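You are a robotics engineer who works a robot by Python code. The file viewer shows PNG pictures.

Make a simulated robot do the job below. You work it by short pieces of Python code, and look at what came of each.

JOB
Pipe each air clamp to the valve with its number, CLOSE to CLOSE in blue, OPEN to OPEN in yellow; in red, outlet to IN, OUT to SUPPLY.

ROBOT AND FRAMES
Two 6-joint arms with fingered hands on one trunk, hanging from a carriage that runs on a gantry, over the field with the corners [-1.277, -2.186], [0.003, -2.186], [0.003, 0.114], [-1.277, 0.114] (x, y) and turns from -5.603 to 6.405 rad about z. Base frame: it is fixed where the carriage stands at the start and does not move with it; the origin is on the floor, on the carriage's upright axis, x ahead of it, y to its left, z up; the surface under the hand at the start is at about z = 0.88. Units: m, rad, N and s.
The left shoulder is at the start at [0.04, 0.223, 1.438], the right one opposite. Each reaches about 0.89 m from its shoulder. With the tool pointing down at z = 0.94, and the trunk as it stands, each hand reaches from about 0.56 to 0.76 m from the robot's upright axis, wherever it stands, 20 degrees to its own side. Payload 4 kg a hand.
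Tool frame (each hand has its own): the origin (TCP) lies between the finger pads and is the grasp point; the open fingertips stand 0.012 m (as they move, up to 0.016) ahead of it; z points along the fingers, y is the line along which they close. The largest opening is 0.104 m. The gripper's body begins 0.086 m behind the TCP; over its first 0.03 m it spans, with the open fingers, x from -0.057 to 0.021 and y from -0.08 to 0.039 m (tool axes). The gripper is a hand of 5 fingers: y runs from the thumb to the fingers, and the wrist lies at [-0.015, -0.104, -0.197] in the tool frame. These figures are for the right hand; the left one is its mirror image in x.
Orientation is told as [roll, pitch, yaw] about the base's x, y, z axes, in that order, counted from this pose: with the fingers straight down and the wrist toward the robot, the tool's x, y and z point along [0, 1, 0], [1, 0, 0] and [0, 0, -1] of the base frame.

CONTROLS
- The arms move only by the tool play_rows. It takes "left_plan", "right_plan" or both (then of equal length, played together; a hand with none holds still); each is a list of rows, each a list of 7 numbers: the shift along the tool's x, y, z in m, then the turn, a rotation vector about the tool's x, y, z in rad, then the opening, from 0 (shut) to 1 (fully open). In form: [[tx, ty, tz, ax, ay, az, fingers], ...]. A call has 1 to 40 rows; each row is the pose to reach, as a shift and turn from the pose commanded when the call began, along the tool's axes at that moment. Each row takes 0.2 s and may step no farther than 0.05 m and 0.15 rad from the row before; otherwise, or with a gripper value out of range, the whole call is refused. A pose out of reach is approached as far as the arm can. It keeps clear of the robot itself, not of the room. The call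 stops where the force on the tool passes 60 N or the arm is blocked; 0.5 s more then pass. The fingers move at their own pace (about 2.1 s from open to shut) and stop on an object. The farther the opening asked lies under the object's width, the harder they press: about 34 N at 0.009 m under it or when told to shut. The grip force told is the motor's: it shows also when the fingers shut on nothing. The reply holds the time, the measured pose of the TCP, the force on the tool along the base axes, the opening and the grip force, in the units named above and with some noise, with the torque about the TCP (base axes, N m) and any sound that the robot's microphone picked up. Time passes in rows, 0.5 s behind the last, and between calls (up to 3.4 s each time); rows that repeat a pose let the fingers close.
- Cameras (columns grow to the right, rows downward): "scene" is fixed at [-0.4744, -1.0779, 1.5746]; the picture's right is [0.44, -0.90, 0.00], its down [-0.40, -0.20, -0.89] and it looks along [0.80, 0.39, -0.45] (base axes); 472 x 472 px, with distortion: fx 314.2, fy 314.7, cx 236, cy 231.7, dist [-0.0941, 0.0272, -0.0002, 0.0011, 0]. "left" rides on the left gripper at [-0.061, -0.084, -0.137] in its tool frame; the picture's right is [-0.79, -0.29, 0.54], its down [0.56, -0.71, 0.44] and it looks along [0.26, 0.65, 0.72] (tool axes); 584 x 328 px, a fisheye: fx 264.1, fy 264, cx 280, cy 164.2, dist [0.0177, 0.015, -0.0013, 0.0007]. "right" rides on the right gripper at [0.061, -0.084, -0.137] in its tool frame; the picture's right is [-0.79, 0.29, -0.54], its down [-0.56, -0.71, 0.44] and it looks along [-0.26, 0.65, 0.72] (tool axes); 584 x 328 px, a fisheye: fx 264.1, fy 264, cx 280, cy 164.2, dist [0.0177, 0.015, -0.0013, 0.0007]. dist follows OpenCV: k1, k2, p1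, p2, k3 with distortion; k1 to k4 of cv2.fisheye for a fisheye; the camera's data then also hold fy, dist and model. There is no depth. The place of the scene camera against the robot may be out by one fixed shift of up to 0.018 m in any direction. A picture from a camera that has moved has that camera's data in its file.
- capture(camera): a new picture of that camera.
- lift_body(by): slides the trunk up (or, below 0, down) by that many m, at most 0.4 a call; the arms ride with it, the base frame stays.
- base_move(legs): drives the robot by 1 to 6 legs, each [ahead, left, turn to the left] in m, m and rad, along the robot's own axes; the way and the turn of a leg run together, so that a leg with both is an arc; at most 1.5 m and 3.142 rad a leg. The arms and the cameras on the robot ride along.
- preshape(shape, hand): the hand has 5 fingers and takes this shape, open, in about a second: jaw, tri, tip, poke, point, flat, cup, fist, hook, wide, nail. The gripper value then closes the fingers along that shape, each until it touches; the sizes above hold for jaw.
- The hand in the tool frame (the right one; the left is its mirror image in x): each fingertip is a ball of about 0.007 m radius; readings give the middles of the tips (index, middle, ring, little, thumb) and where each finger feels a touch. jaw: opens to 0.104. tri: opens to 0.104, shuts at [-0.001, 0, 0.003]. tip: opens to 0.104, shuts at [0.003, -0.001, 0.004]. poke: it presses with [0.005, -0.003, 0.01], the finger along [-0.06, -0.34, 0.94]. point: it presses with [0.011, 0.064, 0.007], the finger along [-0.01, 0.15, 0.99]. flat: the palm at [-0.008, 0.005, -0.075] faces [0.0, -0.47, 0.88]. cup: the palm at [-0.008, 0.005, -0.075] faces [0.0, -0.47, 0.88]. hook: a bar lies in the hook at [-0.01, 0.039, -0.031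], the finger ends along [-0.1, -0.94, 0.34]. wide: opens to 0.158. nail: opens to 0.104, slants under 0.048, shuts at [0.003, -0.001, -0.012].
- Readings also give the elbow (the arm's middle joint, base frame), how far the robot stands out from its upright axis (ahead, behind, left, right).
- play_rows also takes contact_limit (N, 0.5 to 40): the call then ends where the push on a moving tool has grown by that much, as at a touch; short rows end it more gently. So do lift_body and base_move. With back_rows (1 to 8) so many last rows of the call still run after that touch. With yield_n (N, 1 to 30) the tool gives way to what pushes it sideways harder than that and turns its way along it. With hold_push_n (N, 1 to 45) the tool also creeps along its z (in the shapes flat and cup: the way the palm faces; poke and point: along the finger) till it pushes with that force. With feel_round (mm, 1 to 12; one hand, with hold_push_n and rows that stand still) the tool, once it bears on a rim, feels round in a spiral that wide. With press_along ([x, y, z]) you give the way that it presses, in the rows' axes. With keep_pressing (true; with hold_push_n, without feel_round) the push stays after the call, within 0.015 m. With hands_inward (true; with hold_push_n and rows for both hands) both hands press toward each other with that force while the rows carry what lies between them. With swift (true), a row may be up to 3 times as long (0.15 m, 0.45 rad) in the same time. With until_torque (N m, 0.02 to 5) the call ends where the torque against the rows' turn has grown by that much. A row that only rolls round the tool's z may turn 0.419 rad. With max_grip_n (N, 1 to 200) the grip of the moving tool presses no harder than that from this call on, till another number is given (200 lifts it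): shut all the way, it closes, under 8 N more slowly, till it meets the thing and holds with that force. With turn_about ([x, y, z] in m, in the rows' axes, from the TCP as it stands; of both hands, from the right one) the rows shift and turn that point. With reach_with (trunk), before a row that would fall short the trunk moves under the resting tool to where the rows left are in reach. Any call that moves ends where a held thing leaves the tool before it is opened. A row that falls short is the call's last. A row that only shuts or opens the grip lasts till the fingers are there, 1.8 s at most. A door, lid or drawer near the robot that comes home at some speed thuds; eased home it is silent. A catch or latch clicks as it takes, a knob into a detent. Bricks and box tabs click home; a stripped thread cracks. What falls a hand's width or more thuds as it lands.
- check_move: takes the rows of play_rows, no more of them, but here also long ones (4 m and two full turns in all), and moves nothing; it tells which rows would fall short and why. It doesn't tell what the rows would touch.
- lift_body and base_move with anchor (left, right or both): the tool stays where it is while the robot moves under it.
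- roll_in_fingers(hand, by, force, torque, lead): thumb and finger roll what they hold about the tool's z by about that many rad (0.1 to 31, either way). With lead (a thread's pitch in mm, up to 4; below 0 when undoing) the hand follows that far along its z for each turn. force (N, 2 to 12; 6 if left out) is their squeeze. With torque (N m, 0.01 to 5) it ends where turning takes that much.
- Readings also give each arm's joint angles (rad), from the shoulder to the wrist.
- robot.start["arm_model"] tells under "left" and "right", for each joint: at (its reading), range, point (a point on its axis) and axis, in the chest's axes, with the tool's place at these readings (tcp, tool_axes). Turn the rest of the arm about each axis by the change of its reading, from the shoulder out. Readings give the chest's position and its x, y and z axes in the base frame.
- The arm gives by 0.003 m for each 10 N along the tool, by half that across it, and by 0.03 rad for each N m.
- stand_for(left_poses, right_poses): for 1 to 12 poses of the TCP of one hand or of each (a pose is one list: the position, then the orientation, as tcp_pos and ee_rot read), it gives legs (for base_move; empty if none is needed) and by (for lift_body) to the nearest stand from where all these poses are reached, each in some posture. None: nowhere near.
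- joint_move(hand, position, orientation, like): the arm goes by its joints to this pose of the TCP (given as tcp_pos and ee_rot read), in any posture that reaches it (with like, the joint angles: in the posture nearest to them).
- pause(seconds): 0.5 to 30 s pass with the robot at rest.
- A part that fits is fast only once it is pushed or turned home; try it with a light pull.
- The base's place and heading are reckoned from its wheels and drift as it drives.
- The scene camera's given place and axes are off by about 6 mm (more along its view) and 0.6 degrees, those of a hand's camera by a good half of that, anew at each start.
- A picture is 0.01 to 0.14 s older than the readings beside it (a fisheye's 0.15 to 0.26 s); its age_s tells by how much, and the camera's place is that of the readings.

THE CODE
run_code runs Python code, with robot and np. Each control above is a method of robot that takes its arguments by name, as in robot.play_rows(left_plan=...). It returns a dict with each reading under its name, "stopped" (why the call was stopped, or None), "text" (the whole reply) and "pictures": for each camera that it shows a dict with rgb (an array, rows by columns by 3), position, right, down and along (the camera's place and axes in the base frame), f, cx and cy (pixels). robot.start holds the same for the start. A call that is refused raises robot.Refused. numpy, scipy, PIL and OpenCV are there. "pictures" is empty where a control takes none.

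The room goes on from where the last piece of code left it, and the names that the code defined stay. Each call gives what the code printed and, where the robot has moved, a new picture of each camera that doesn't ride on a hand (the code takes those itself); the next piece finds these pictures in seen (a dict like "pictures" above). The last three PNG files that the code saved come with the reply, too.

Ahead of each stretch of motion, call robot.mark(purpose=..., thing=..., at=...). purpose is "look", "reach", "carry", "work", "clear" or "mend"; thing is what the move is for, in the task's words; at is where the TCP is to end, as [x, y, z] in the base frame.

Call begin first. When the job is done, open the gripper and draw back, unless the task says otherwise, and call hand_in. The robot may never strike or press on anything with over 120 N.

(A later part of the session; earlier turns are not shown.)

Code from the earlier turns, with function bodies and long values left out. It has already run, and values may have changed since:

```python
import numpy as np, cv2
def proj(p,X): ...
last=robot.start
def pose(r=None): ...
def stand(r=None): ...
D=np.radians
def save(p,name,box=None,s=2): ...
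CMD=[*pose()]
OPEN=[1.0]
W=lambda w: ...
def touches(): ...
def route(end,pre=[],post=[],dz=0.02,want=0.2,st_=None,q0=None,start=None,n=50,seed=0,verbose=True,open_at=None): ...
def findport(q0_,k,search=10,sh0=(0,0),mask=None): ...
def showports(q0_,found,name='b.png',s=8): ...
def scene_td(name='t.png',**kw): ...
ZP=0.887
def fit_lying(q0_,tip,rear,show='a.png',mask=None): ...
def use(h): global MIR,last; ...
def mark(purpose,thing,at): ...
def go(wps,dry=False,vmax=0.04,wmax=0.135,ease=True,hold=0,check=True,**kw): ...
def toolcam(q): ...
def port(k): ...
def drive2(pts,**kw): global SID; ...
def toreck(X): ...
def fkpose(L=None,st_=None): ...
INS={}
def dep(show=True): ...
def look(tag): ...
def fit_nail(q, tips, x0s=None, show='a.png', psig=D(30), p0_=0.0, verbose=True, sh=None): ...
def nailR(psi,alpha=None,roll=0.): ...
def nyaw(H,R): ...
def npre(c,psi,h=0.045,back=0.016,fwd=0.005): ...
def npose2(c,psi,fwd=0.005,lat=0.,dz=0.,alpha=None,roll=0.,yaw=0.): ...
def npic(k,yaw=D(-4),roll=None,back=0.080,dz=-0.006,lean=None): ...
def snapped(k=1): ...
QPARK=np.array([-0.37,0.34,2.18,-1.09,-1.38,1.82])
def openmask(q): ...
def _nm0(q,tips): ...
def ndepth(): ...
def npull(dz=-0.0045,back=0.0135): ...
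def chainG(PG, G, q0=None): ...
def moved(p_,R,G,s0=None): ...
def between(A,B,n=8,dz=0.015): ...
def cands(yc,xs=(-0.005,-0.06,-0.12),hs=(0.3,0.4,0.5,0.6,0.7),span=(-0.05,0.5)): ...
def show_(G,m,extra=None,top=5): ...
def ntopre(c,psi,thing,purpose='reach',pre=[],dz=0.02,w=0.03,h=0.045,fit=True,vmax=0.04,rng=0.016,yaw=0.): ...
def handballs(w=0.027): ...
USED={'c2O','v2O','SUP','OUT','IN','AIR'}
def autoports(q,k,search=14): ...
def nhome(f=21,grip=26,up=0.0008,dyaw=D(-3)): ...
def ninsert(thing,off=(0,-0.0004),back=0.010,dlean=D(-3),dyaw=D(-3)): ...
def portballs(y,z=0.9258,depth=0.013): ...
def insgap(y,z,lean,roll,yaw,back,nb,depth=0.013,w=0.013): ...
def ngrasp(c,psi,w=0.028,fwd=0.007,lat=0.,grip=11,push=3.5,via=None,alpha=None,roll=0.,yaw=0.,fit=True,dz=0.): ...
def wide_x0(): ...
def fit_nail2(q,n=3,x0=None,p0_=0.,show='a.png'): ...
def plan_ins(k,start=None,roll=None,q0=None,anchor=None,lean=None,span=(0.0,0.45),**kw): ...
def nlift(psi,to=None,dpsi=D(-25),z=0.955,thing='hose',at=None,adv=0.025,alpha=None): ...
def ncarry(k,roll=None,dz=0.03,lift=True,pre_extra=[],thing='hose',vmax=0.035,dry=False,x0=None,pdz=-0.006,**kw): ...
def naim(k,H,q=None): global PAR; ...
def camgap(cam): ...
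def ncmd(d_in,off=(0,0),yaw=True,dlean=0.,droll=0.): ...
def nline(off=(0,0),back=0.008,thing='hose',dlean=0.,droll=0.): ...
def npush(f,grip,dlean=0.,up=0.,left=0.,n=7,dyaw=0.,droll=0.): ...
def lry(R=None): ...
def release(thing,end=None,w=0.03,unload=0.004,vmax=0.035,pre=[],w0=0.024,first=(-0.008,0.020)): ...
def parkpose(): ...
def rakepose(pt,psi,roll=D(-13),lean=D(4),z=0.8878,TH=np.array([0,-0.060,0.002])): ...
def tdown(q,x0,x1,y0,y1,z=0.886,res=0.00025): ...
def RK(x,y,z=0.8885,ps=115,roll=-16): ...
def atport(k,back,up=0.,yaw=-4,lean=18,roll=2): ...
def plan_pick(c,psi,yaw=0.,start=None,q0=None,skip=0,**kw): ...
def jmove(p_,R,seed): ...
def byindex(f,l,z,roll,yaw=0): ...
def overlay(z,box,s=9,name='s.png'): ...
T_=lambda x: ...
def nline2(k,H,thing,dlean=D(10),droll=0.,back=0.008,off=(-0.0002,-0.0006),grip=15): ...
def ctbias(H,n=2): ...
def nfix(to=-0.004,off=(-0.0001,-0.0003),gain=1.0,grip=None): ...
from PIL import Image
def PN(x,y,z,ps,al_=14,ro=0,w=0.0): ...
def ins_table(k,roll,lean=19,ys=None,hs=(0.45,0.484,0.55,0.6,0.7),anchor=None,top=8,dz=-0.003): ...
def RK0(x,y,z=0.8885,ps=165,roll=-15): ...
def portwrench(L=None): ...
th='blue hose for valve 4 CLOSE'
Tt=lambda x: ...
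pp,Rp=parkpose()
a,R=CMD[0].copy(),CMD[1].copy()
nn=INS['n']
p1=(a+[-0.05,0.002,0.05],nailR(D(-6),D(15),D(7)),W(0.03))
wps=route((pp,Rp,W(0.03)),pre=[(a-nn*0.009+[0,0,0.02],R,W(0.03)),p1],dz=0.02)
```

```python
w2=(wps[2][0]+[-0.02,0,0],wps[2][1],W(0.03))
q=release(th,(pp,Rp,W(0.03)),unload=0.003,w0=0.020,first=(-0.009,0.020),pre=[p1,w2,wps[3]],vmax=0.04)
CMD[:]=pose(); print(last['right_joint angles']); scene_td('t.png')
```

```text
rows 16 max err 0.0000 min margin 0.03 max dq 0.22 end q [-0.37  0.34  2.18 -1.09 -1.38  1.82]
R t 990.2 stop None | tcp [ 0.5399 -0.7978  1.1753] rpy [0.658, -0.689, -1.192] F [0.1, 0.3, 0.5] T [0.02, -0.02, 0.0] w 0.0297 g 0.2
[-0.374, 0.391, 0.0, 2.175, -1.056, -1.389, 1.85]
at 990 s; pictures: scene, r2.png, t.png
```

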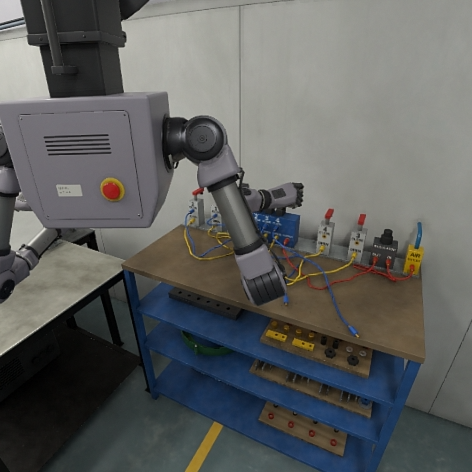

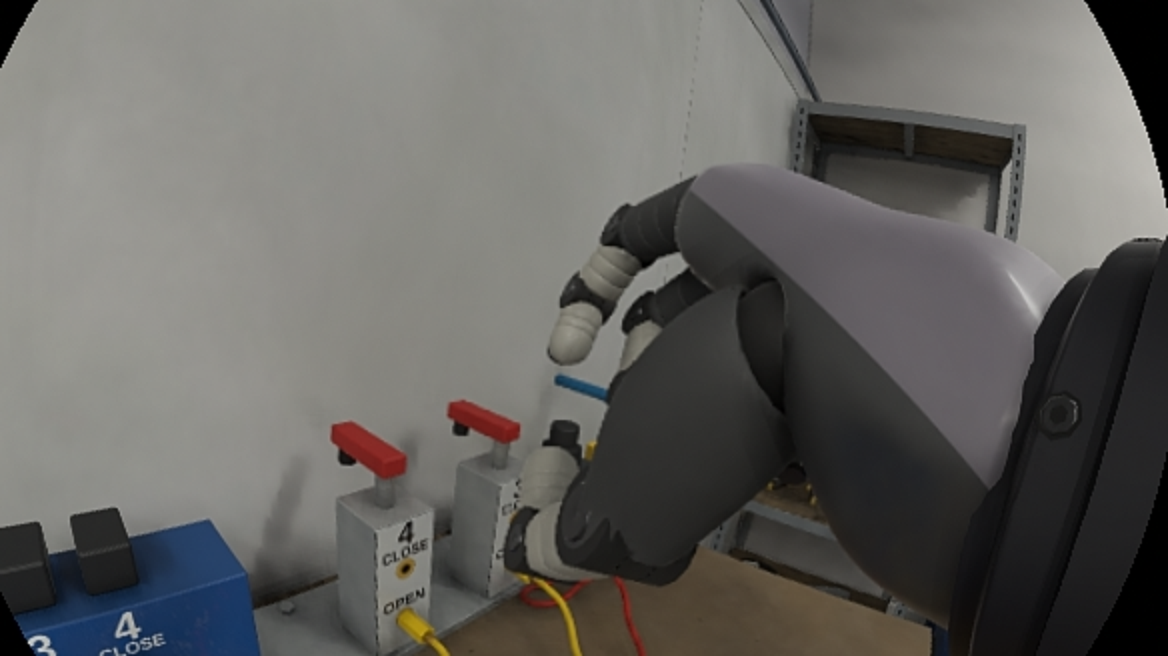

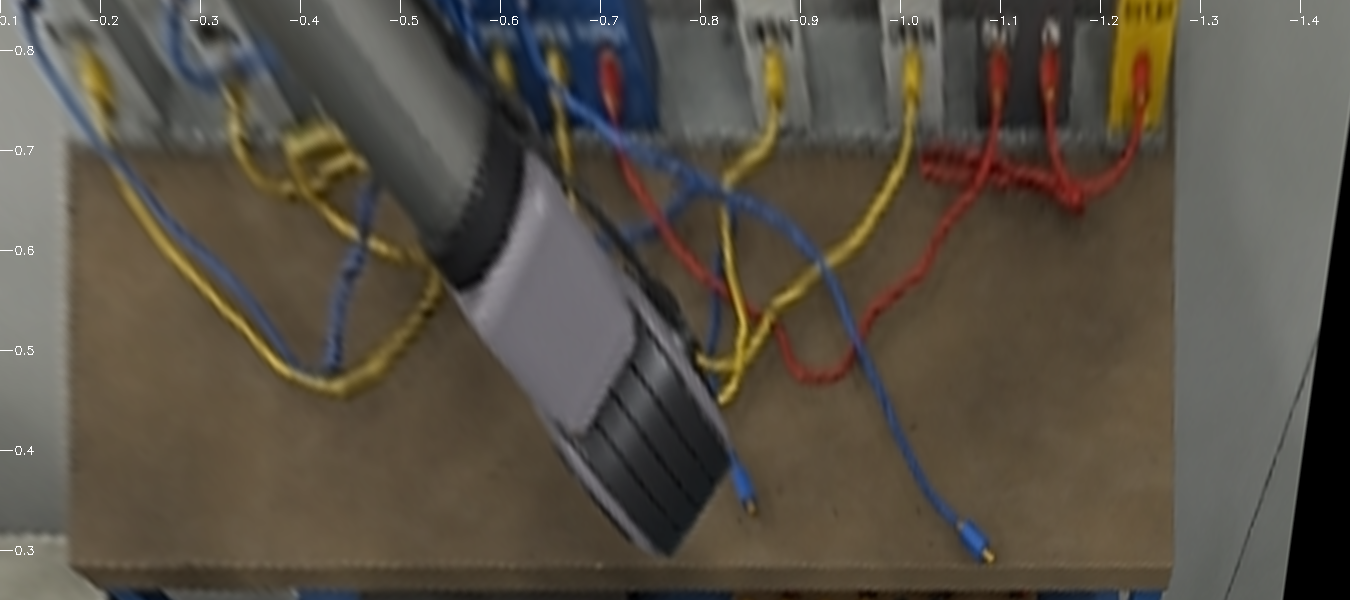

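```python
use('left'); OPEN[0]=W(0.03); print(stand(),pose()[0],lry(),last['right_shape'],last['right_width'])
th='blue hose for clamp 4 CLOSE'; k='c4C'; psi=D(138); c=toreck([0.311,-1.075,ZP]); print(c,port(k),port('c3C'))
G=np.array([(x,y,h,1.438) for x in (-0.05,-0.10,-0.15,-0.20) for y in np.arange(0.55,1.05,0.04) for h in (0.1,0.2,0.3,0.4,0.5)])
Tt=lambda x:(np.tile(x[0],(len(G),1)),np.tile(x[1],(len(G),1,1)))
A=moved(*CMD,G); pre=npre(c,psi); gg=npose2(c,psi,0.008,alpha=D(15)); up=PN(0.37,-1.02,0.99,105)
m,Q=chainG([A]+between(A,pre)+[Tt(gg)]+between(Tt(gg),up[:2],n=3),G,None)
s=stand(); d=np.hypot(G[:,0]-s[0],G[:,1]-s[1])+0.4*np.abs(G[:,2]-s[2])
for i in np.argsort(-(np.minimum(m.min(0),0.3)-0.2*d))[:8]: print(G[i][:3],np.round(m[:,i],2),np.round(A[0][i],3))
```

```text
[-0.0053  0.5219 -0.462   1.4382] [ 0.1074 -0.0749  1.1731] [-11.7  24.  -48. ] nail 0.0298
[0.3119 1.0756 0.887 ] (array([0.7135, 0.8867, 0.9752]), array([1.    , 0.0008, 0.    ])) (array([0.7134, 1.0168, 0.9752]), array([1.    , 0.0008, 0.    ]))
[-0.15  1.03  0.5 ] [0.35 0.34 0.33 0.33 0.34 0.37 0.38 0.34 0.3  0.33 0.32 0.33 0.34] [0.404 0.781 1.173]
[-0.2   1.03  0.5 ] [0.35 0.35 0.36 0.37 0.4  0.44 0.45 0.42 0.39 0.4  0.41 0.42 0.43] [0.354 0.781 1.173]
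[-0.2   0.99  0.5 ] [0.35 0.35 0.37 0.38 0.42 0.38 0.35 0.32 0.29 0.31 0.31 0.31 0.31] [0.354 0.741 1.173]
[-0.2   1.03  0.4 ] [0.35 0.35 0.36 0.38 0.41 0.37 0.34 0.31 0.27 0.3  0.29 0.29 0.3 ] [0.326 0.727 1.173]
[-0.2   0.95  0.5 ] [0.35 0.36 0.38 0.4  0.33 0.29 0.25 0.22 0.2  0.23 0.22 0.21 0.22] [0.354 0.701 1.173]
[-0.15  1.03  0.4 ] [0.35 0.34 0.33 0.34 0.35 0.31 0.27 0.23 0.19 0.23 0.21 0.21 0.21] [0.376 0.727 1.173]
[-0.15  0.99  0.5 ] [0.35 0.34 0.34 0.34 0.35 0.3  0.26 0.23 0.19 0.23 0.21 0.21 0.21] [0.404 0.741 1.173]
[-0.2   0.99  0.4 ] [0.35 0.35 0.37 0.39 0.32 0.27 0.24 0.21 0.18 0.21 0.2  0.19 0.2 ] [0.326 0.687 1.173]
at 990 s; pictures: none, as the robot has not moved
```

```python
G=np.array([(x,y,h,1.438) for x in (-0.008,-0.06,-0.11,-0.16) for y in np.arange(0.95,1.45,0.04) for h in (0.2,0.3,0.4,0.5,0.6)])
Tt=lambda x:(np.tile(x[0],(len(G),1)),np.tile(x[1],(len(G),1,1)))
A=moved(*CMD,G)
m,Q=chainG([A]+between(A,pre)+[Tt(gg)]+between(Tt(gg),up[:2],n=3),G,None)
d=np.hypot(G[:,0]+0.008,G[:,1]-1.10)+0.4*np.abs(G[:,2]-0.5)
for i in np.argsort(-(np.minimum(m.min(0),0.3)-0.5*d))[:8]: print(G[i][:3],np.round(m[:,i],2),np.round(A[0][i],3),np.round(Q[i],2))
```

```text
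[-0.11  1.07  0.5 ] [0.35 0.32 0.3  0.29 0.28 0.29 0.33 0.39 0.35 0.37 0.38 0.39 0.39] [0.444 0.821 1.173] [-0.23 -0.    2.12 -0.11 -1.29  0.59]
[-0.11  1.11  0.5 ] [0.35 0.32 0.3  0.28 0.28 0.28 0.31 0.36 0.44 0.5  0.45 0.38 0.35] [0.444 0.861 1.173] [-0.31  0.18  2.17  0.01 -1.25  0.71]
[-0.16  1.11  0.5 ] [0.35 0.33 0.32 0.32 0.33 0.35 0.39 0.46 0.55 0.57 0.57 0.49 0.47] [0.394 0.861 1.173] [-0.18  0.26  2.05  0.08 -1.26  0.72]
[-0.16  1.07  0.5 ] [0.35 0.33 0.33 0.33 0.34 0.36 0.41 0.49 0.44 0.45 0.47 0.49 0.5 ] [0.394 0.821 1.173] [-0.1   0.1   2.   -0.03 -1.29  0.64]
[-0.16  1.15  0.5 ] [0.35 0.33 0.32 0.32 0.33 0.35 0.38 0.44 0.52 0.67 0.54 0.47 0.44] [0.394 0.901 1.173] [-0.28  0.45  2.07  0.19 -1.17  0.84]
[-0.11  1.15  0.5 ] [0.35 0.31 0.29 0.28 0.28 0.28 0.3  0.35 0.41 0.56 0.43 0.35 0.32] [0.444 0.901 1.173] [-0.42  0.4   2.19  0.11 -1.17  0.86]
[-0.16  1.03  0.5 ] [0.35 0.34 0.34 0.34 0.35 0.38 0.39 0.36 0.32 0.34 0.34 0.35 0.36] [0.394 0.781 1.173] [-0.04 -0.04  1.95 -0.15 -1.3   0.58]
[-0.11  1.19  0.5 ] [0.35 0.31 0.29 0.28 0.28 0.29 0.31 0.35 0.4  0.55 0.42 0.35 0.32] [0.444 0.941 1.173] [-0.56  0.64  2.19  0.18 -1.02  1.06]
at 990 s; pictures: none, as the robot has not moved
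```

```python
mark('reach',th,c); drive2([(-0.085,0.83,0.0),(-0.11,1.15,0.5)])
c=toreck([0.311,-1.075,ZP])
q=ntopre(c,psi,th,fit=False,dz=0.01)
Image.fromarray(tdown(q,0.26,0.46,-0.96,-1.18,res=0.0003)).save('td.png')
```

```text
L t 994.3 stop None | tcp [0.439  0.9006 1.1731] rpy [0.652, -0.692, -1.143] F [-0.4, -0.3, 0.2] T [0.02, 0.0, -0.05] w 0.0298 g 0.1
stand [-0.1102  1.148   0.503   1.4383]
route [0. 0. 0. 0. 0. 0.] q min 0.22 len 0.32 rows 15 clear 0.282
rows 15 max err 0.0000 min margin 0.23 max dq 0.23 end q [-0.41  0.27  2.1   0.35 -1.07  0.12]
L t 998.6 stop None | tcp [0.3324 1.0606 0.9249] rpy [0.163, 0.048, 0.564] F [-0.7, -0.5, -0.3] T [-0.05, -0.01, 0.02] w 0.0298 g 0.0
    right_mean force : [-0.03, 0.33, -0.16]
at 999 s; pictures: scene, r2.png, td.png
```

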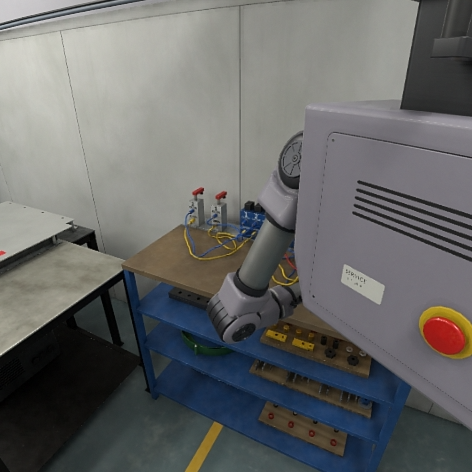

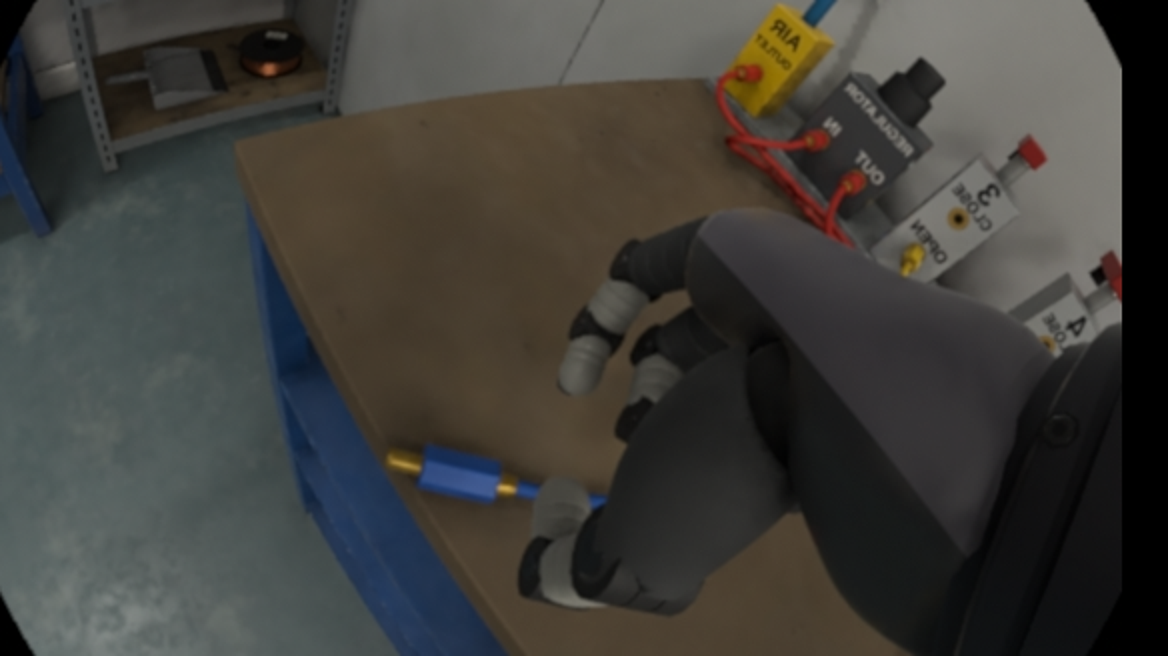

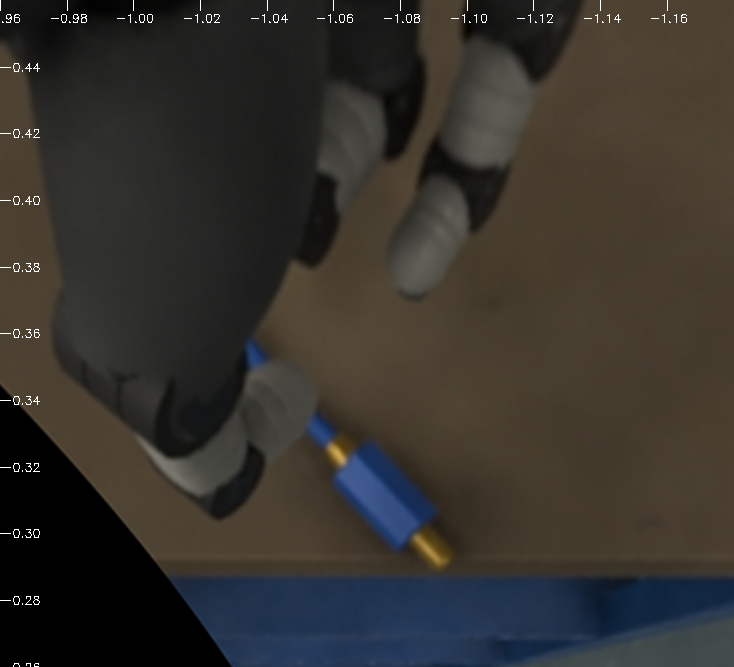

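```python
c,psi=fit_lying(q,np.array([387,459])/2,np.array([517,488])/2)
q,_=ngrasp(c,psi,0.028,0.0085,0,alpha=D(16),roll=D(-1),push=4.5,fit=False); H=fit_nail2(q,p0_=-D(16))
```

```text
lying [0.3111 1.0759] dz 0.1 psi,pitch,roll [137.    0.4  30.1] rms 7.3
rows 5 max err 0.0000 min margin 0.42 max dq 0.05 end q [-0.4   0.25  1.96  0.47 -0.94  0.07]
L t 1000.0 stop None | tcp [0.3185 1.0715 0.8753] rpy [0.27, 0.059, 0.548] F [0.3, 0.6, 1.7] T [0.02, -0.02, -0.02] w 0.0288 g 0.1
tips tool [ 0.0081  0.0204 -0.0121  0.0012 -0.0227 -0.0135] world [0.3342 1.0864 0.8879 0.3011 1.058  0.8899]
  touch 0 [0.0028, 0.0157, -0.0047] rel [-0.0053 -0.0047  0.0074] world [0.3314 1.0811 0.8796]
L t 1002.1 stop None | tcp [0.3209 1.0698 0.8736] rpy [0.27, 0.055, 0.549] F [-0.4, 0.9, 3.1] T [-0.0, -0.05, -0.04] w 0.0123 g 11.3
    right_mean force : [0.36, 0.53, 3.62]
tips tool [ 0.007   0.0103 -0.0127  0.0002 -0.0145 -0.0131] world [0.3286 1.0784 0.8871 0.3109 1.0598 0.8871]
  touch 0 [0.0048, 0.0082, -0.0123] rel [-0.0022 -0.0021  0.0004] world [0.3278 1.0756 0.8863]
  touch 4 [0.0014, -0.0096, -0.0138] rel [ 0.0012  0.0049 -0.0007] world [0.3146 1.0632 0.8878]
in pinch fwd,lat,up [ 9.7 -1.9 -1.7] yaw,pitch,roll [33.3 31.8 43.1] rms 4.7 tip [ 31.6 -18.2 -30.9]
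at 1002 s; pictures: scene, r2.png, a.png
```

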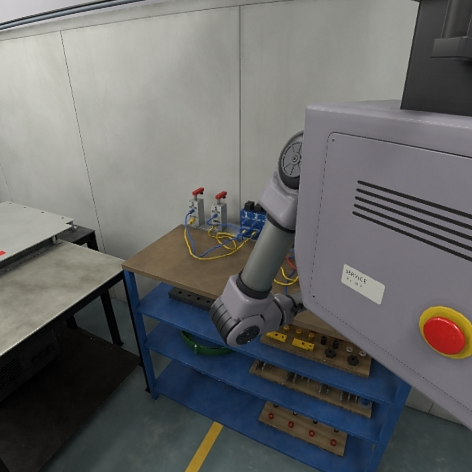

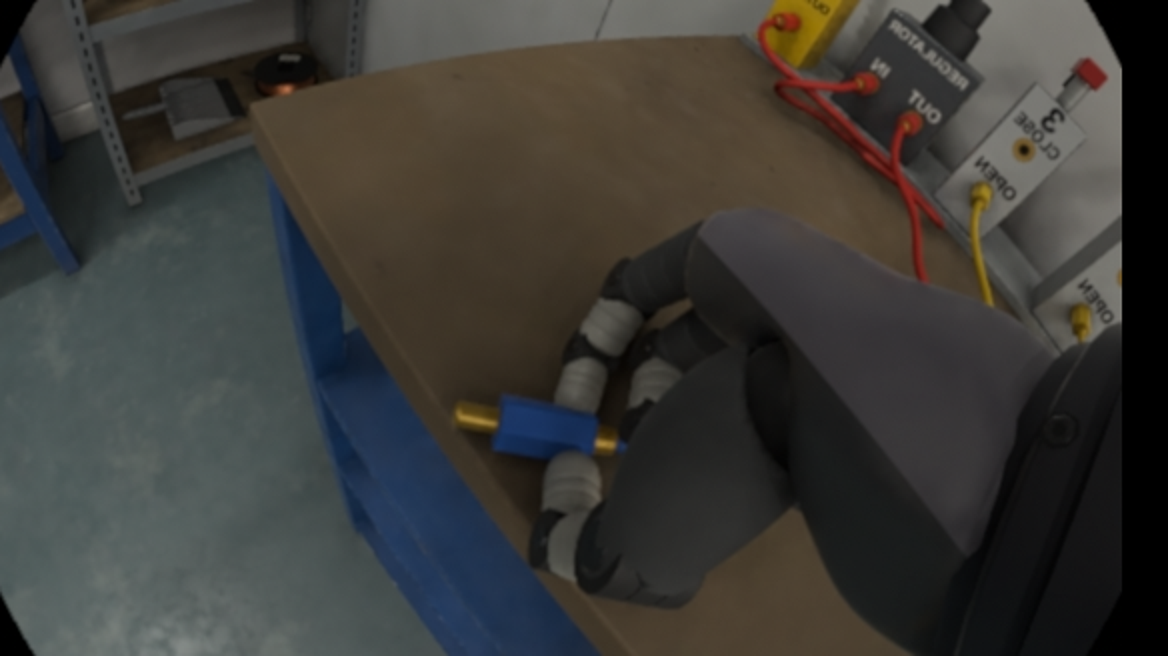

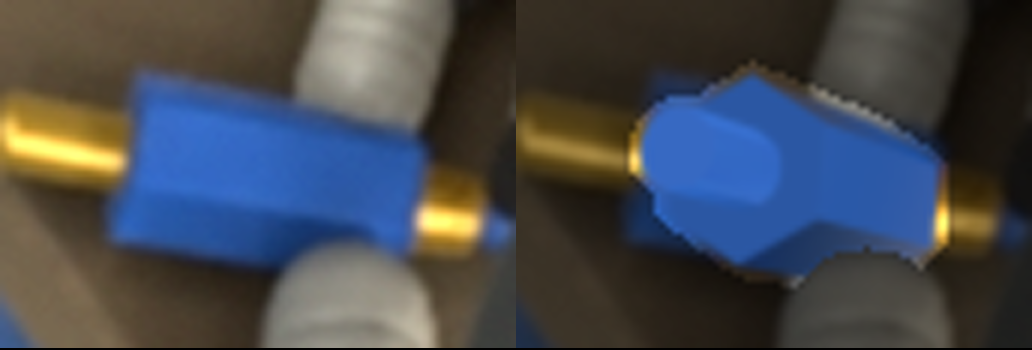

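```python
x0=np.array([0.008,-0.0003,-0.001,D(17),D(-16),D(25)])
H=fit_nail(q,q['tips'],x0s=[x0,x0+[0,0,0,0,0,0.3],x0-[0,0,0,0,0,0.3]],p0_=-D(16))
```

```text
in pinch fwd,lat,up [10.3 -1.   1.4] yaw,pitch,roll [ 15.2 -14.7  48.3] sd [0.2 0.4] rms 6.4 tip [ 39.2 -10.7  -4.8]
at 1002 s; pictures: a.png
```

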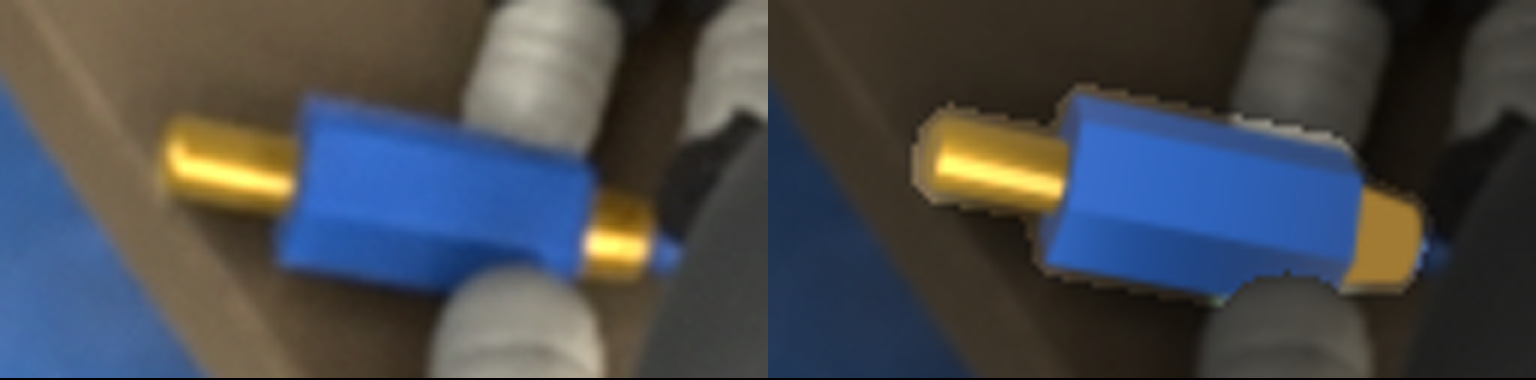

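```python
nlift(psi,to=(0.365,1.03),dpsi=D(-32),z=0.985,thing=th,at=npic(k)[0],alpha=D(16))
def nfit(q,H,span=(0,0.1,-0.1,0.25)):
    x0=H['x']; return fit_nail(q,q['tips'],x0s=[x0+[0,0,0,0,s_,r_] for s_ in span for r_ in (0,0.3,-0.3)],p0_=x0[4])
q=look('lift'); save(q,'r2.png'); H=nfit(q,H)
ins_table(k,2,lean=19,anchor=np.array([0.676,0.681]),top=6)
```

```text
rows 8 max err 0.0000 min margin 0.33 max dq 0.16 end q [-0.42  0.36  2.19  0.11 -1.15  0.85]
L t 1004.2 stop None | tcp [0.3694 1.0291 0.9719] rpy [0.269, 0.086, -0.005] F [0.8, -0.0, 0.0] T [0.01, -0.02, 0.04] w 0.0111 g 4.5
tips tool [ 0.0069  0.0111 -0.0121 -0.0002 -0.0149 -0.0132] world [0.3816 1.0325 0.9844 0.3556 1.0255 0.9858]
  touch 0 [0.0045, 0.006, -0.0114] rel [-0.0024 -0.0051  0.0007] world [0.3764 1.0304 0.9835]
  touch 4 [0.0021, -0.0086, -0.0139] rel [ 0.0023  0.0063 -0.0007] world [0.362  1.0275 0.9865]
in pinch fwd,lat,up [10.4 -0.9 -0.5] yaw,pitch,roll [ 16.4 -13.8  52.5] sd [0.2 0.4] rms 6.5 tip [ 38.5 -11.3  -3.1]
[-0.008   1.1567  0.484 ] [0.33 0.38 0.44 0.52 0.51 0.43 0.35 0.28 0.23 0.31 0.22] hand [0.469 1.028 0.973] anc 0.40 q [ 0.69  0.34  0.7  -0.25 -1.69  2.5 ]
[-0.008   1.1267  0.484 ] [0.33 0.38 0.45 0.52 0.5  0.42 0.34 0.27 0.21 0.29 0.21] hand [0.469 0.998 0.973] anc 0.38 q [ 0.71  0.29  0.68 -0.29 -1.7   2.53]
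[-0.008   1.1267  0.505 ] [0.33 0.38 0.44 0.52 0.5  0.41 0.33 0.26 0.2  0.28 0.24] hand [0.472 1.008 0.973] anc 0.39 q [ 0.68  0.32  0.72 -0.26 -1.72  2.53]
[-0.008   1.0967  0.484 ] [0.33 0.38 0.45 0.53 0.5  0.41 0.33 0.26 0.2  0.28 0.19] hand [0.469 0.968 0.973] anc 0.35 q [ 0.75  0.24  0.64 -0.32 -1.71  2.56]
[-0.008   1.0967  0.505 ] [0.33 0.38 0.45 0.53 0.49 0.4  0.32 0.25 0.19 0.27 0.22] hand [0.472 0.978 0.973] anc 0.36 q [ 0.71  0.27  0.69 -0.29 -1.73  2.56]
[-0.008   1.1567  0.505 ] [0.33 0.38 0.44 0.51 0.51 0.42 0.34 0.27 0.22 0.3  0.25] hand [0.472 1.038 0.973] anc 0.41 q [ 0.65  0.37  0.74 -0.22 -1.71  2.5 ]
at 1004 s; pictures: scene, r2.png, a.png
```

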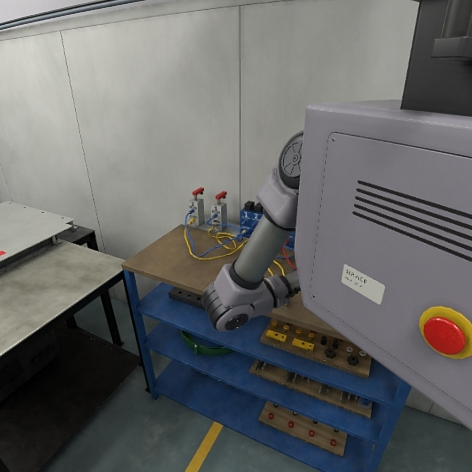

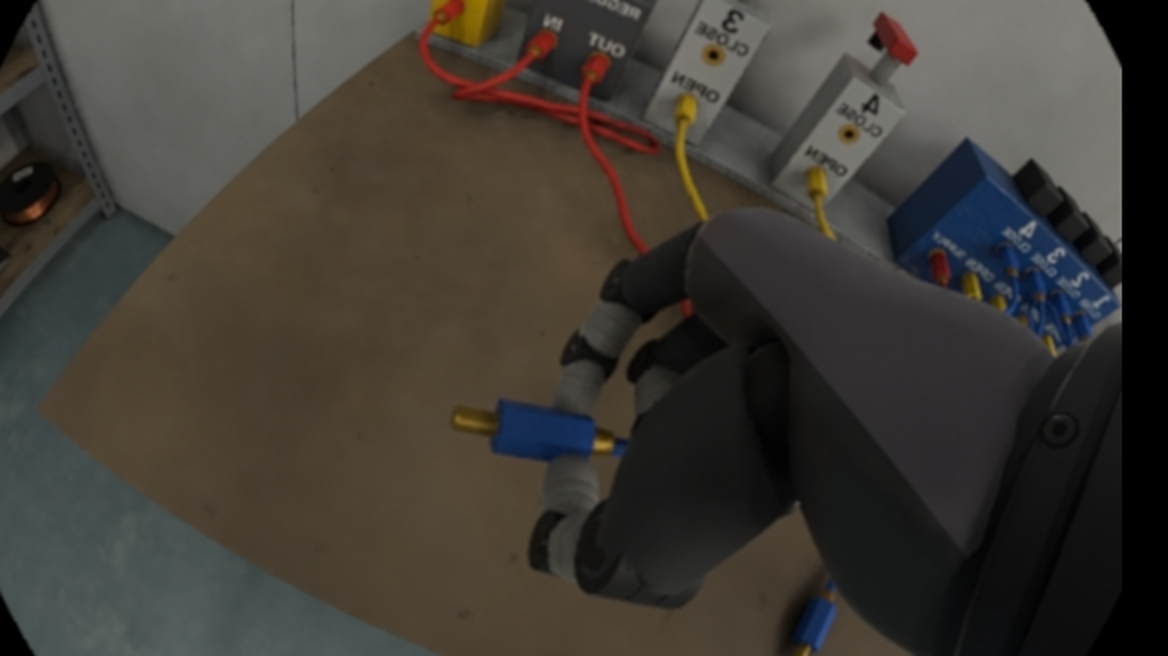

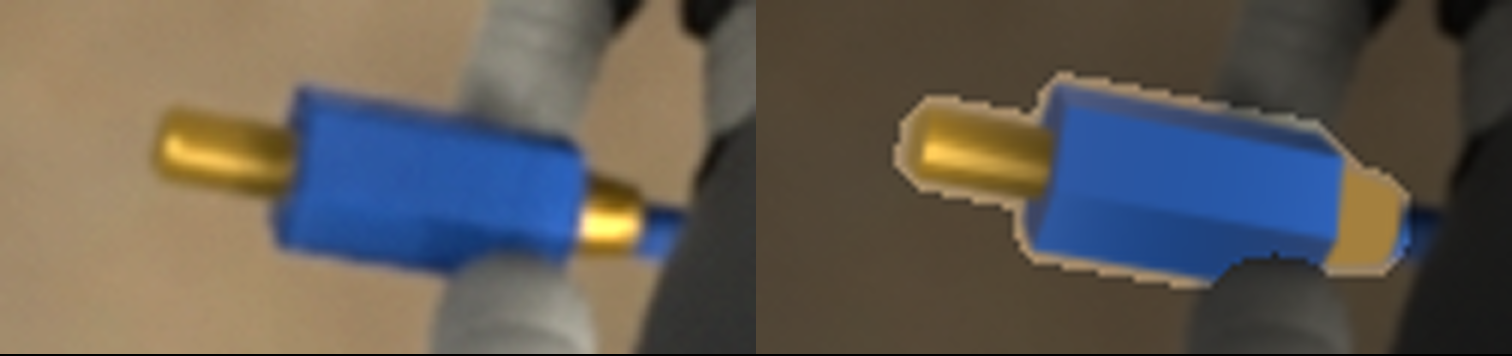

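```python
drive2([(-0.008,1.12,0.503)]); touches(); assert last['right_width']>0.004
e=npic(k,roll=D(2),dz=0.0,lean=D(19)); wps=route((*e,0.0),dz=0.025)
mark('carry',th,e[0]); go(wps,vmax=0.03,wmax=0.14,hold=2); touches()
q=look(k); save(q,'r2.png'); H=nfit(q,H,span=(0,0.15,0.3,0.45)); print(pose()[1]@H['d'])
```

```text
L t 1005.6 stop None | tcp [0.472  0.9999 0.9728] rpy [0.268, 0.078, -0.009] F [-0.7, 0.9, -0.1] T [0.01, 0.03, -0.0] w 0.0112 g 5.2
stand [-0.0083  1.1173  0.504   1.437 ]
tips tool [ 0.0074  0.0098 -0.0119  0.0014 -0.0149 -0.0132] world [0.4829 1.0038 0.9854 0.4581 0.9979 0.987 ]
  touch 0 [0.0066, 0.0061, -0.0112] rel [-0.0008 -0.0037  0.0007] world [0.4791 1.0032 0.9848]
  touch 4 [0.0023, -0.0088, -0.0145] rel [ 0.0009  0.0061 -0.0013] world [0.4643 0.9983 0.988 ]
route [0. 0. 0. 0. 0. 0.] q min 0.19 len 0.21 rows 16 clear 0.050
rows 16 max err 0.0000 min margin 0.19 max dq 0.12 end q [ 0.26  0.3   1.38 -0.28 -1.82  2.38]
L t 1009.8 stop None | tcp [0.6314 0.884  0.9624] rpy [0.306, 0.122, -1.907] F [-0.3, 0.5, 0.8] T [-0.01, -0.03, 0.02] w 0.0102 g 5.2
    right_mean force : [0.05, 0.31, 0.07]
tips tool [ 0.0074  0.0098 -0.0119  0.0014 -0.0149 -0.0132] world [0.6309 0.8721 0.9747 0.6333 0.8973 0.9771]
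  touch 0 [0.0067, 0.0047, -0.012] rel [-0.0007 -0.0051 -0.0001] world [0.6319 0.8771 0.9752]
  touch 4 [0.0026, -0.0087, -0.013] rel [0.0012 0.0062 0.0002] world [0.6324 0.8911 0.9765]
in pinch fwd,lat,up [10.3 -1.  -0.4] yaw,pitch,roll [ 14.8 -17.4  59.3] sd [0.3 0.5] rms 4.2 tip [ 39.1 -10.7  -1. ]
[ 0.9956 -0.0909  0.0226]
at 1010 s; pictures: scene, r2.png, a.png
```

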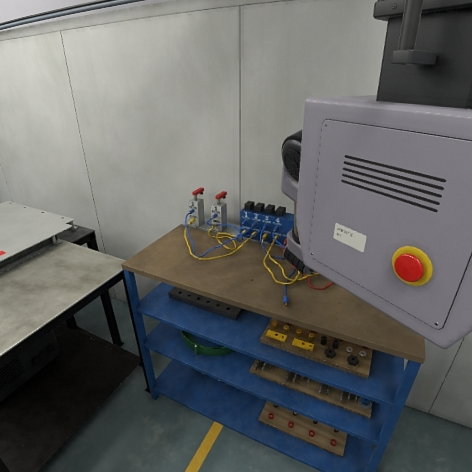

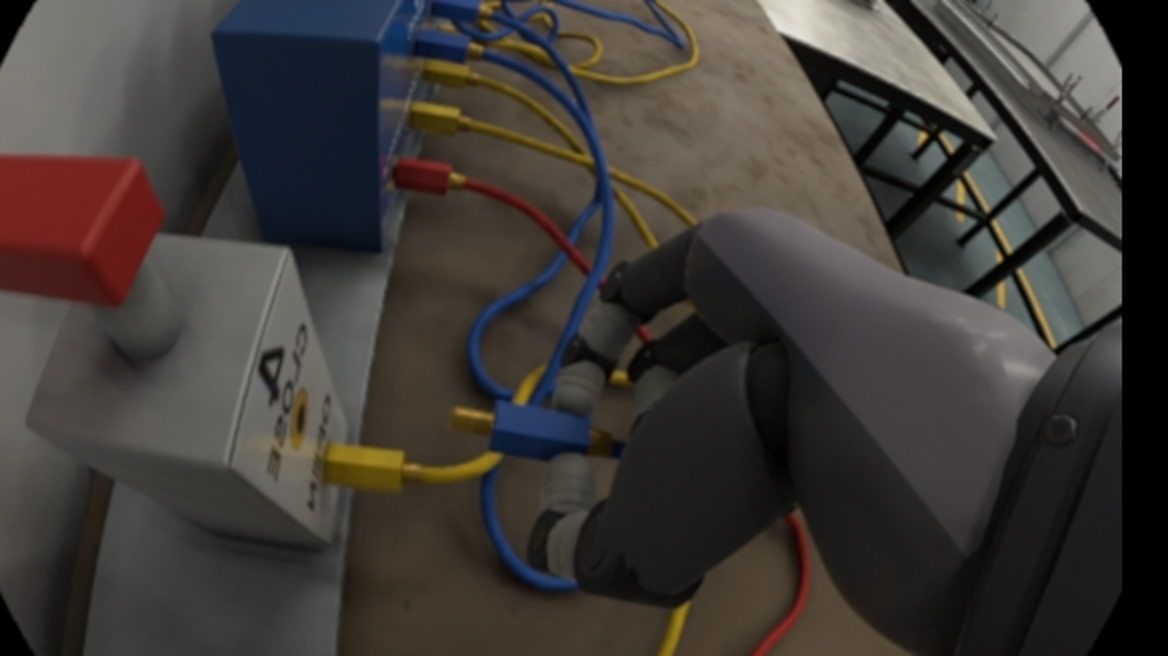

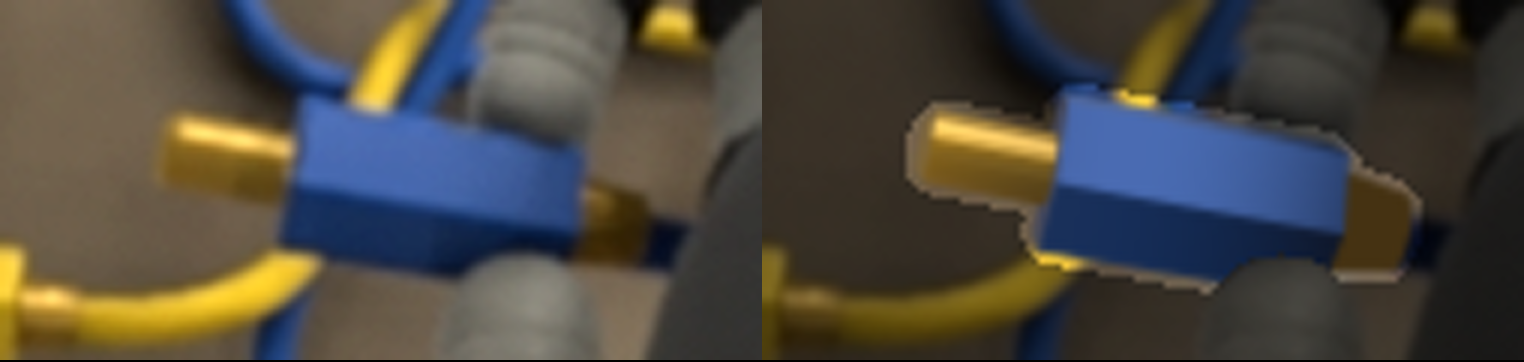

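```python
q=look(k); H=nfit(q,H); q,H=naim(k,H,q)
```

```text
in pinch fwd,lat,up [10.5 -1.1 -0.5] yaw,pitch,roll [ 13.3 -28.2  61.4] sd [0.4 0.7] rms 4.8 tip [36.7 -9.1  5.7]
   c4C [149.9 208.8] shift [ 1.3 -0.3] score 7.1
   tip - port (in, left, up) mm [-44.   -6.7  -6.1]
   world yaw,pitch [-6.2 -9.6] e [-0. -0.  0. -0.  0. -0.] stand [-0.1  0.2  0.3]
at 1014 s; pictures: a.png, b.png
```

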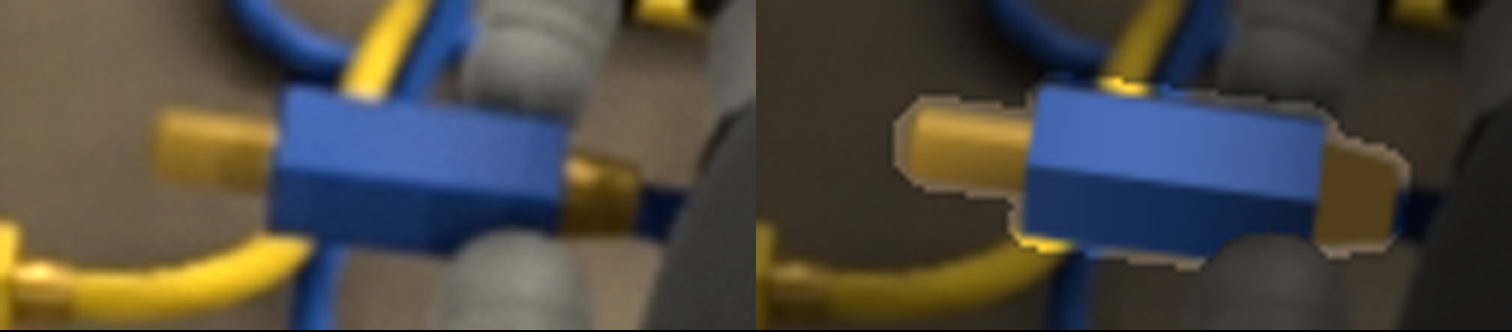

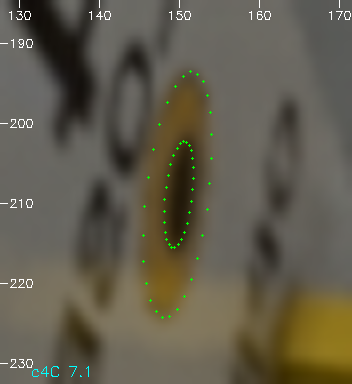

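```python
q=look('near'); H=nfit(q,H,span=(0,-0.1,-0.2,0.1)); INS['H']=H; print(np.degrees(nyaw(H,pose()[1]))); dep(); save(q,'r2.png')
```

```text
in pinch fwd,lat,up [10.6 -1.  -0.7] yaw,pitch,roll [ 13.7 -28.9  63.5] sd [0.4 0.7] rms 5.1 tip [36.5 -9.3  6.3]
[ -5.7466 -10.2616]
   tip - port (in, left, up) mm [-43.9  -6.3  -6.7]
at 1018 s; pictures: a.png, r2.png
```

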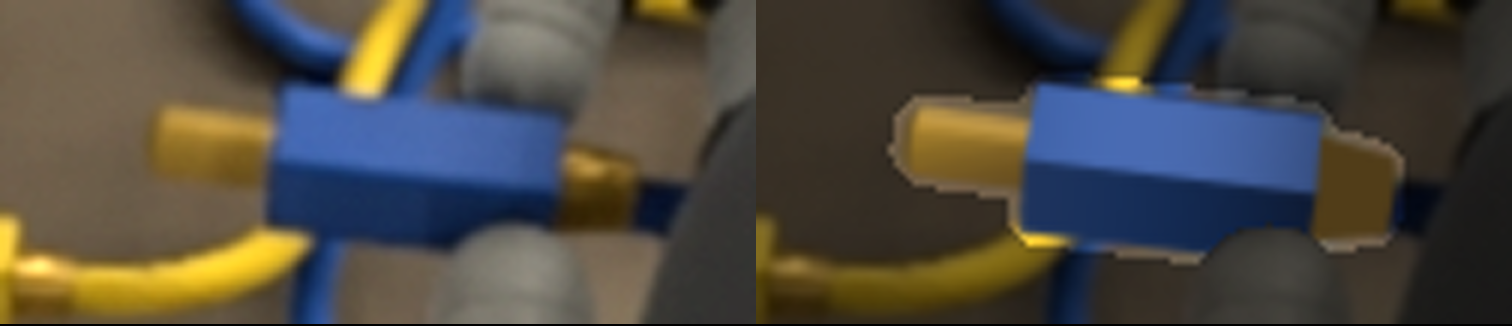

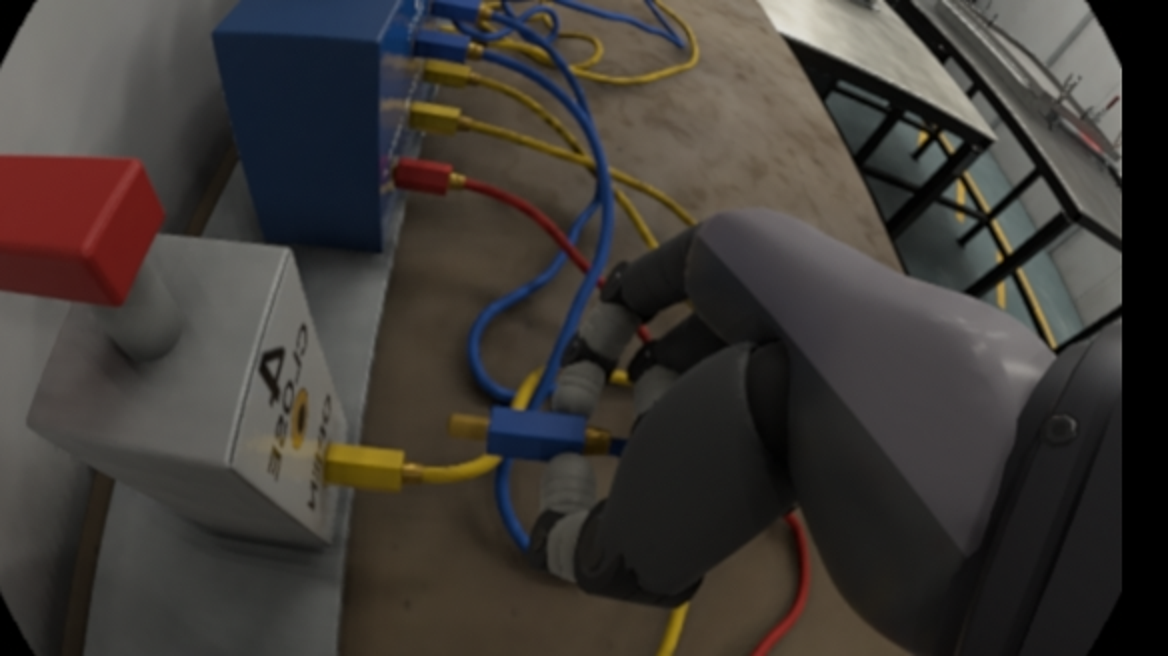

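```python
q,H=nline(off=(0,-0.0003),back=0.009,thing=th,dlean=D(3)); touches(); ctbias(H,1); print(lry())
```

```text
L t 1019.2 stop None | tcp [0.6668 0.8866 0.9663] rpy [0.357, 0.137, -1.797] F [0.4, -0.0, -0.4] T [0.03, 0.04, 0.01] w 0.0104 g 5.2
in pinch fwd,lat,up [10.6 -0.9 -0.8] yaw,pitch,roll [ 13.7 -27.6  64.3] sd [0.2 0.4] rms 4.8 tip [36.8 -9.5  5.6]
   world yaw,pitch [ 0.2 -5.9]
   tip - port (in, left, up) mm [-9.6  1.1  0.5]
tips tool [ 0.0074  0.0098 -0.0119  0.0014 -0.0149 -0.0132] world [0.6669 0.8747 0.9786 0.6665 0.9    0.9811]
  touch 0 [0.0056, 0.0053, -0.0132] rel [-0.0018 -0.0045 -0.0013] world [0.6658 0.8794 0.9798]
  touch 4 [0.0021, -0.0094, -0.0137] rel [ 0.0007  0.0055 -0.0005] world [0.6657 0.8945 0.981 ]
   contact mid - axis: left 0.59, tool z -1.12 mm
[ 2.  21.8  2.1]
at 1019 s; pictures: scene, r2.png, a.png
```

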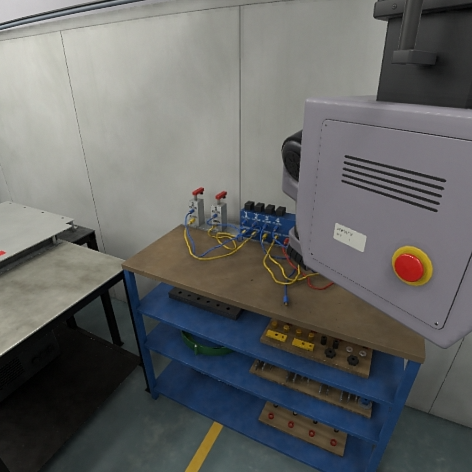

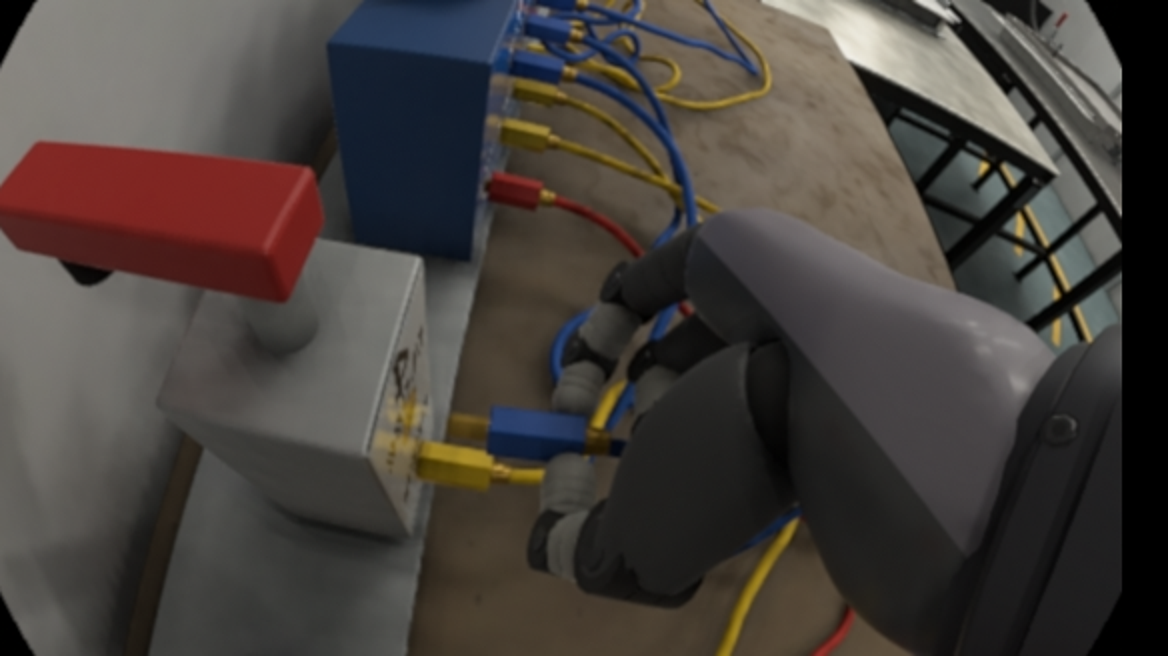

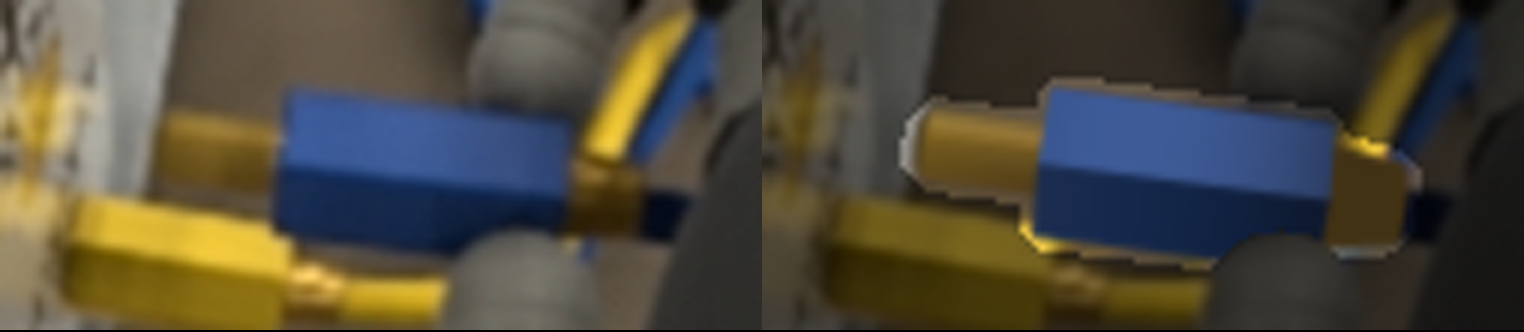

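```python
q=look('near'); tc=toolcam(q); a,R=fkpose(st_=INS['st']); Xt=R.T@(INS['X']-a); nt=R.T@INS['n']; lt=R.T@INS['l']; zt=R.T@INS['z']
print('port predicted px',proj(tc,Xt),'tip',proj(tc,H['tip']),'tip at face',proj(tc,H['tip']+nt*0.0096),'1mm left',proj(tc,Xt+lt*0.001)-proj(tc,Xt),'1mm up',proj(tc,Xt+zt*0.001)-proj(tc,Xt))
f=findport(q,k,3); print(f); showports(q,{k:f},'b.png'); save(q,'s.png',(180,180,260,250),14)
print(pose()[0],fkpose(st_=INS['st'])[0])
```

```text
port predicted px [208.841  206.9346] tip [223.6771 211.2216] tip at face [208.392  208.2619] 1mm left [-0.3431  1.4842] 1mm up [-0.0819 -0.5867]
(array([206.7615, 206.5027]), array([-3.3032, -1.8307]), np.float64(3.8976007621127815))
[0.6668 0.8866 0.9663] [0.6676 0.8874 0.9668]
at 1019 s; pictures: b.png, s.png
```

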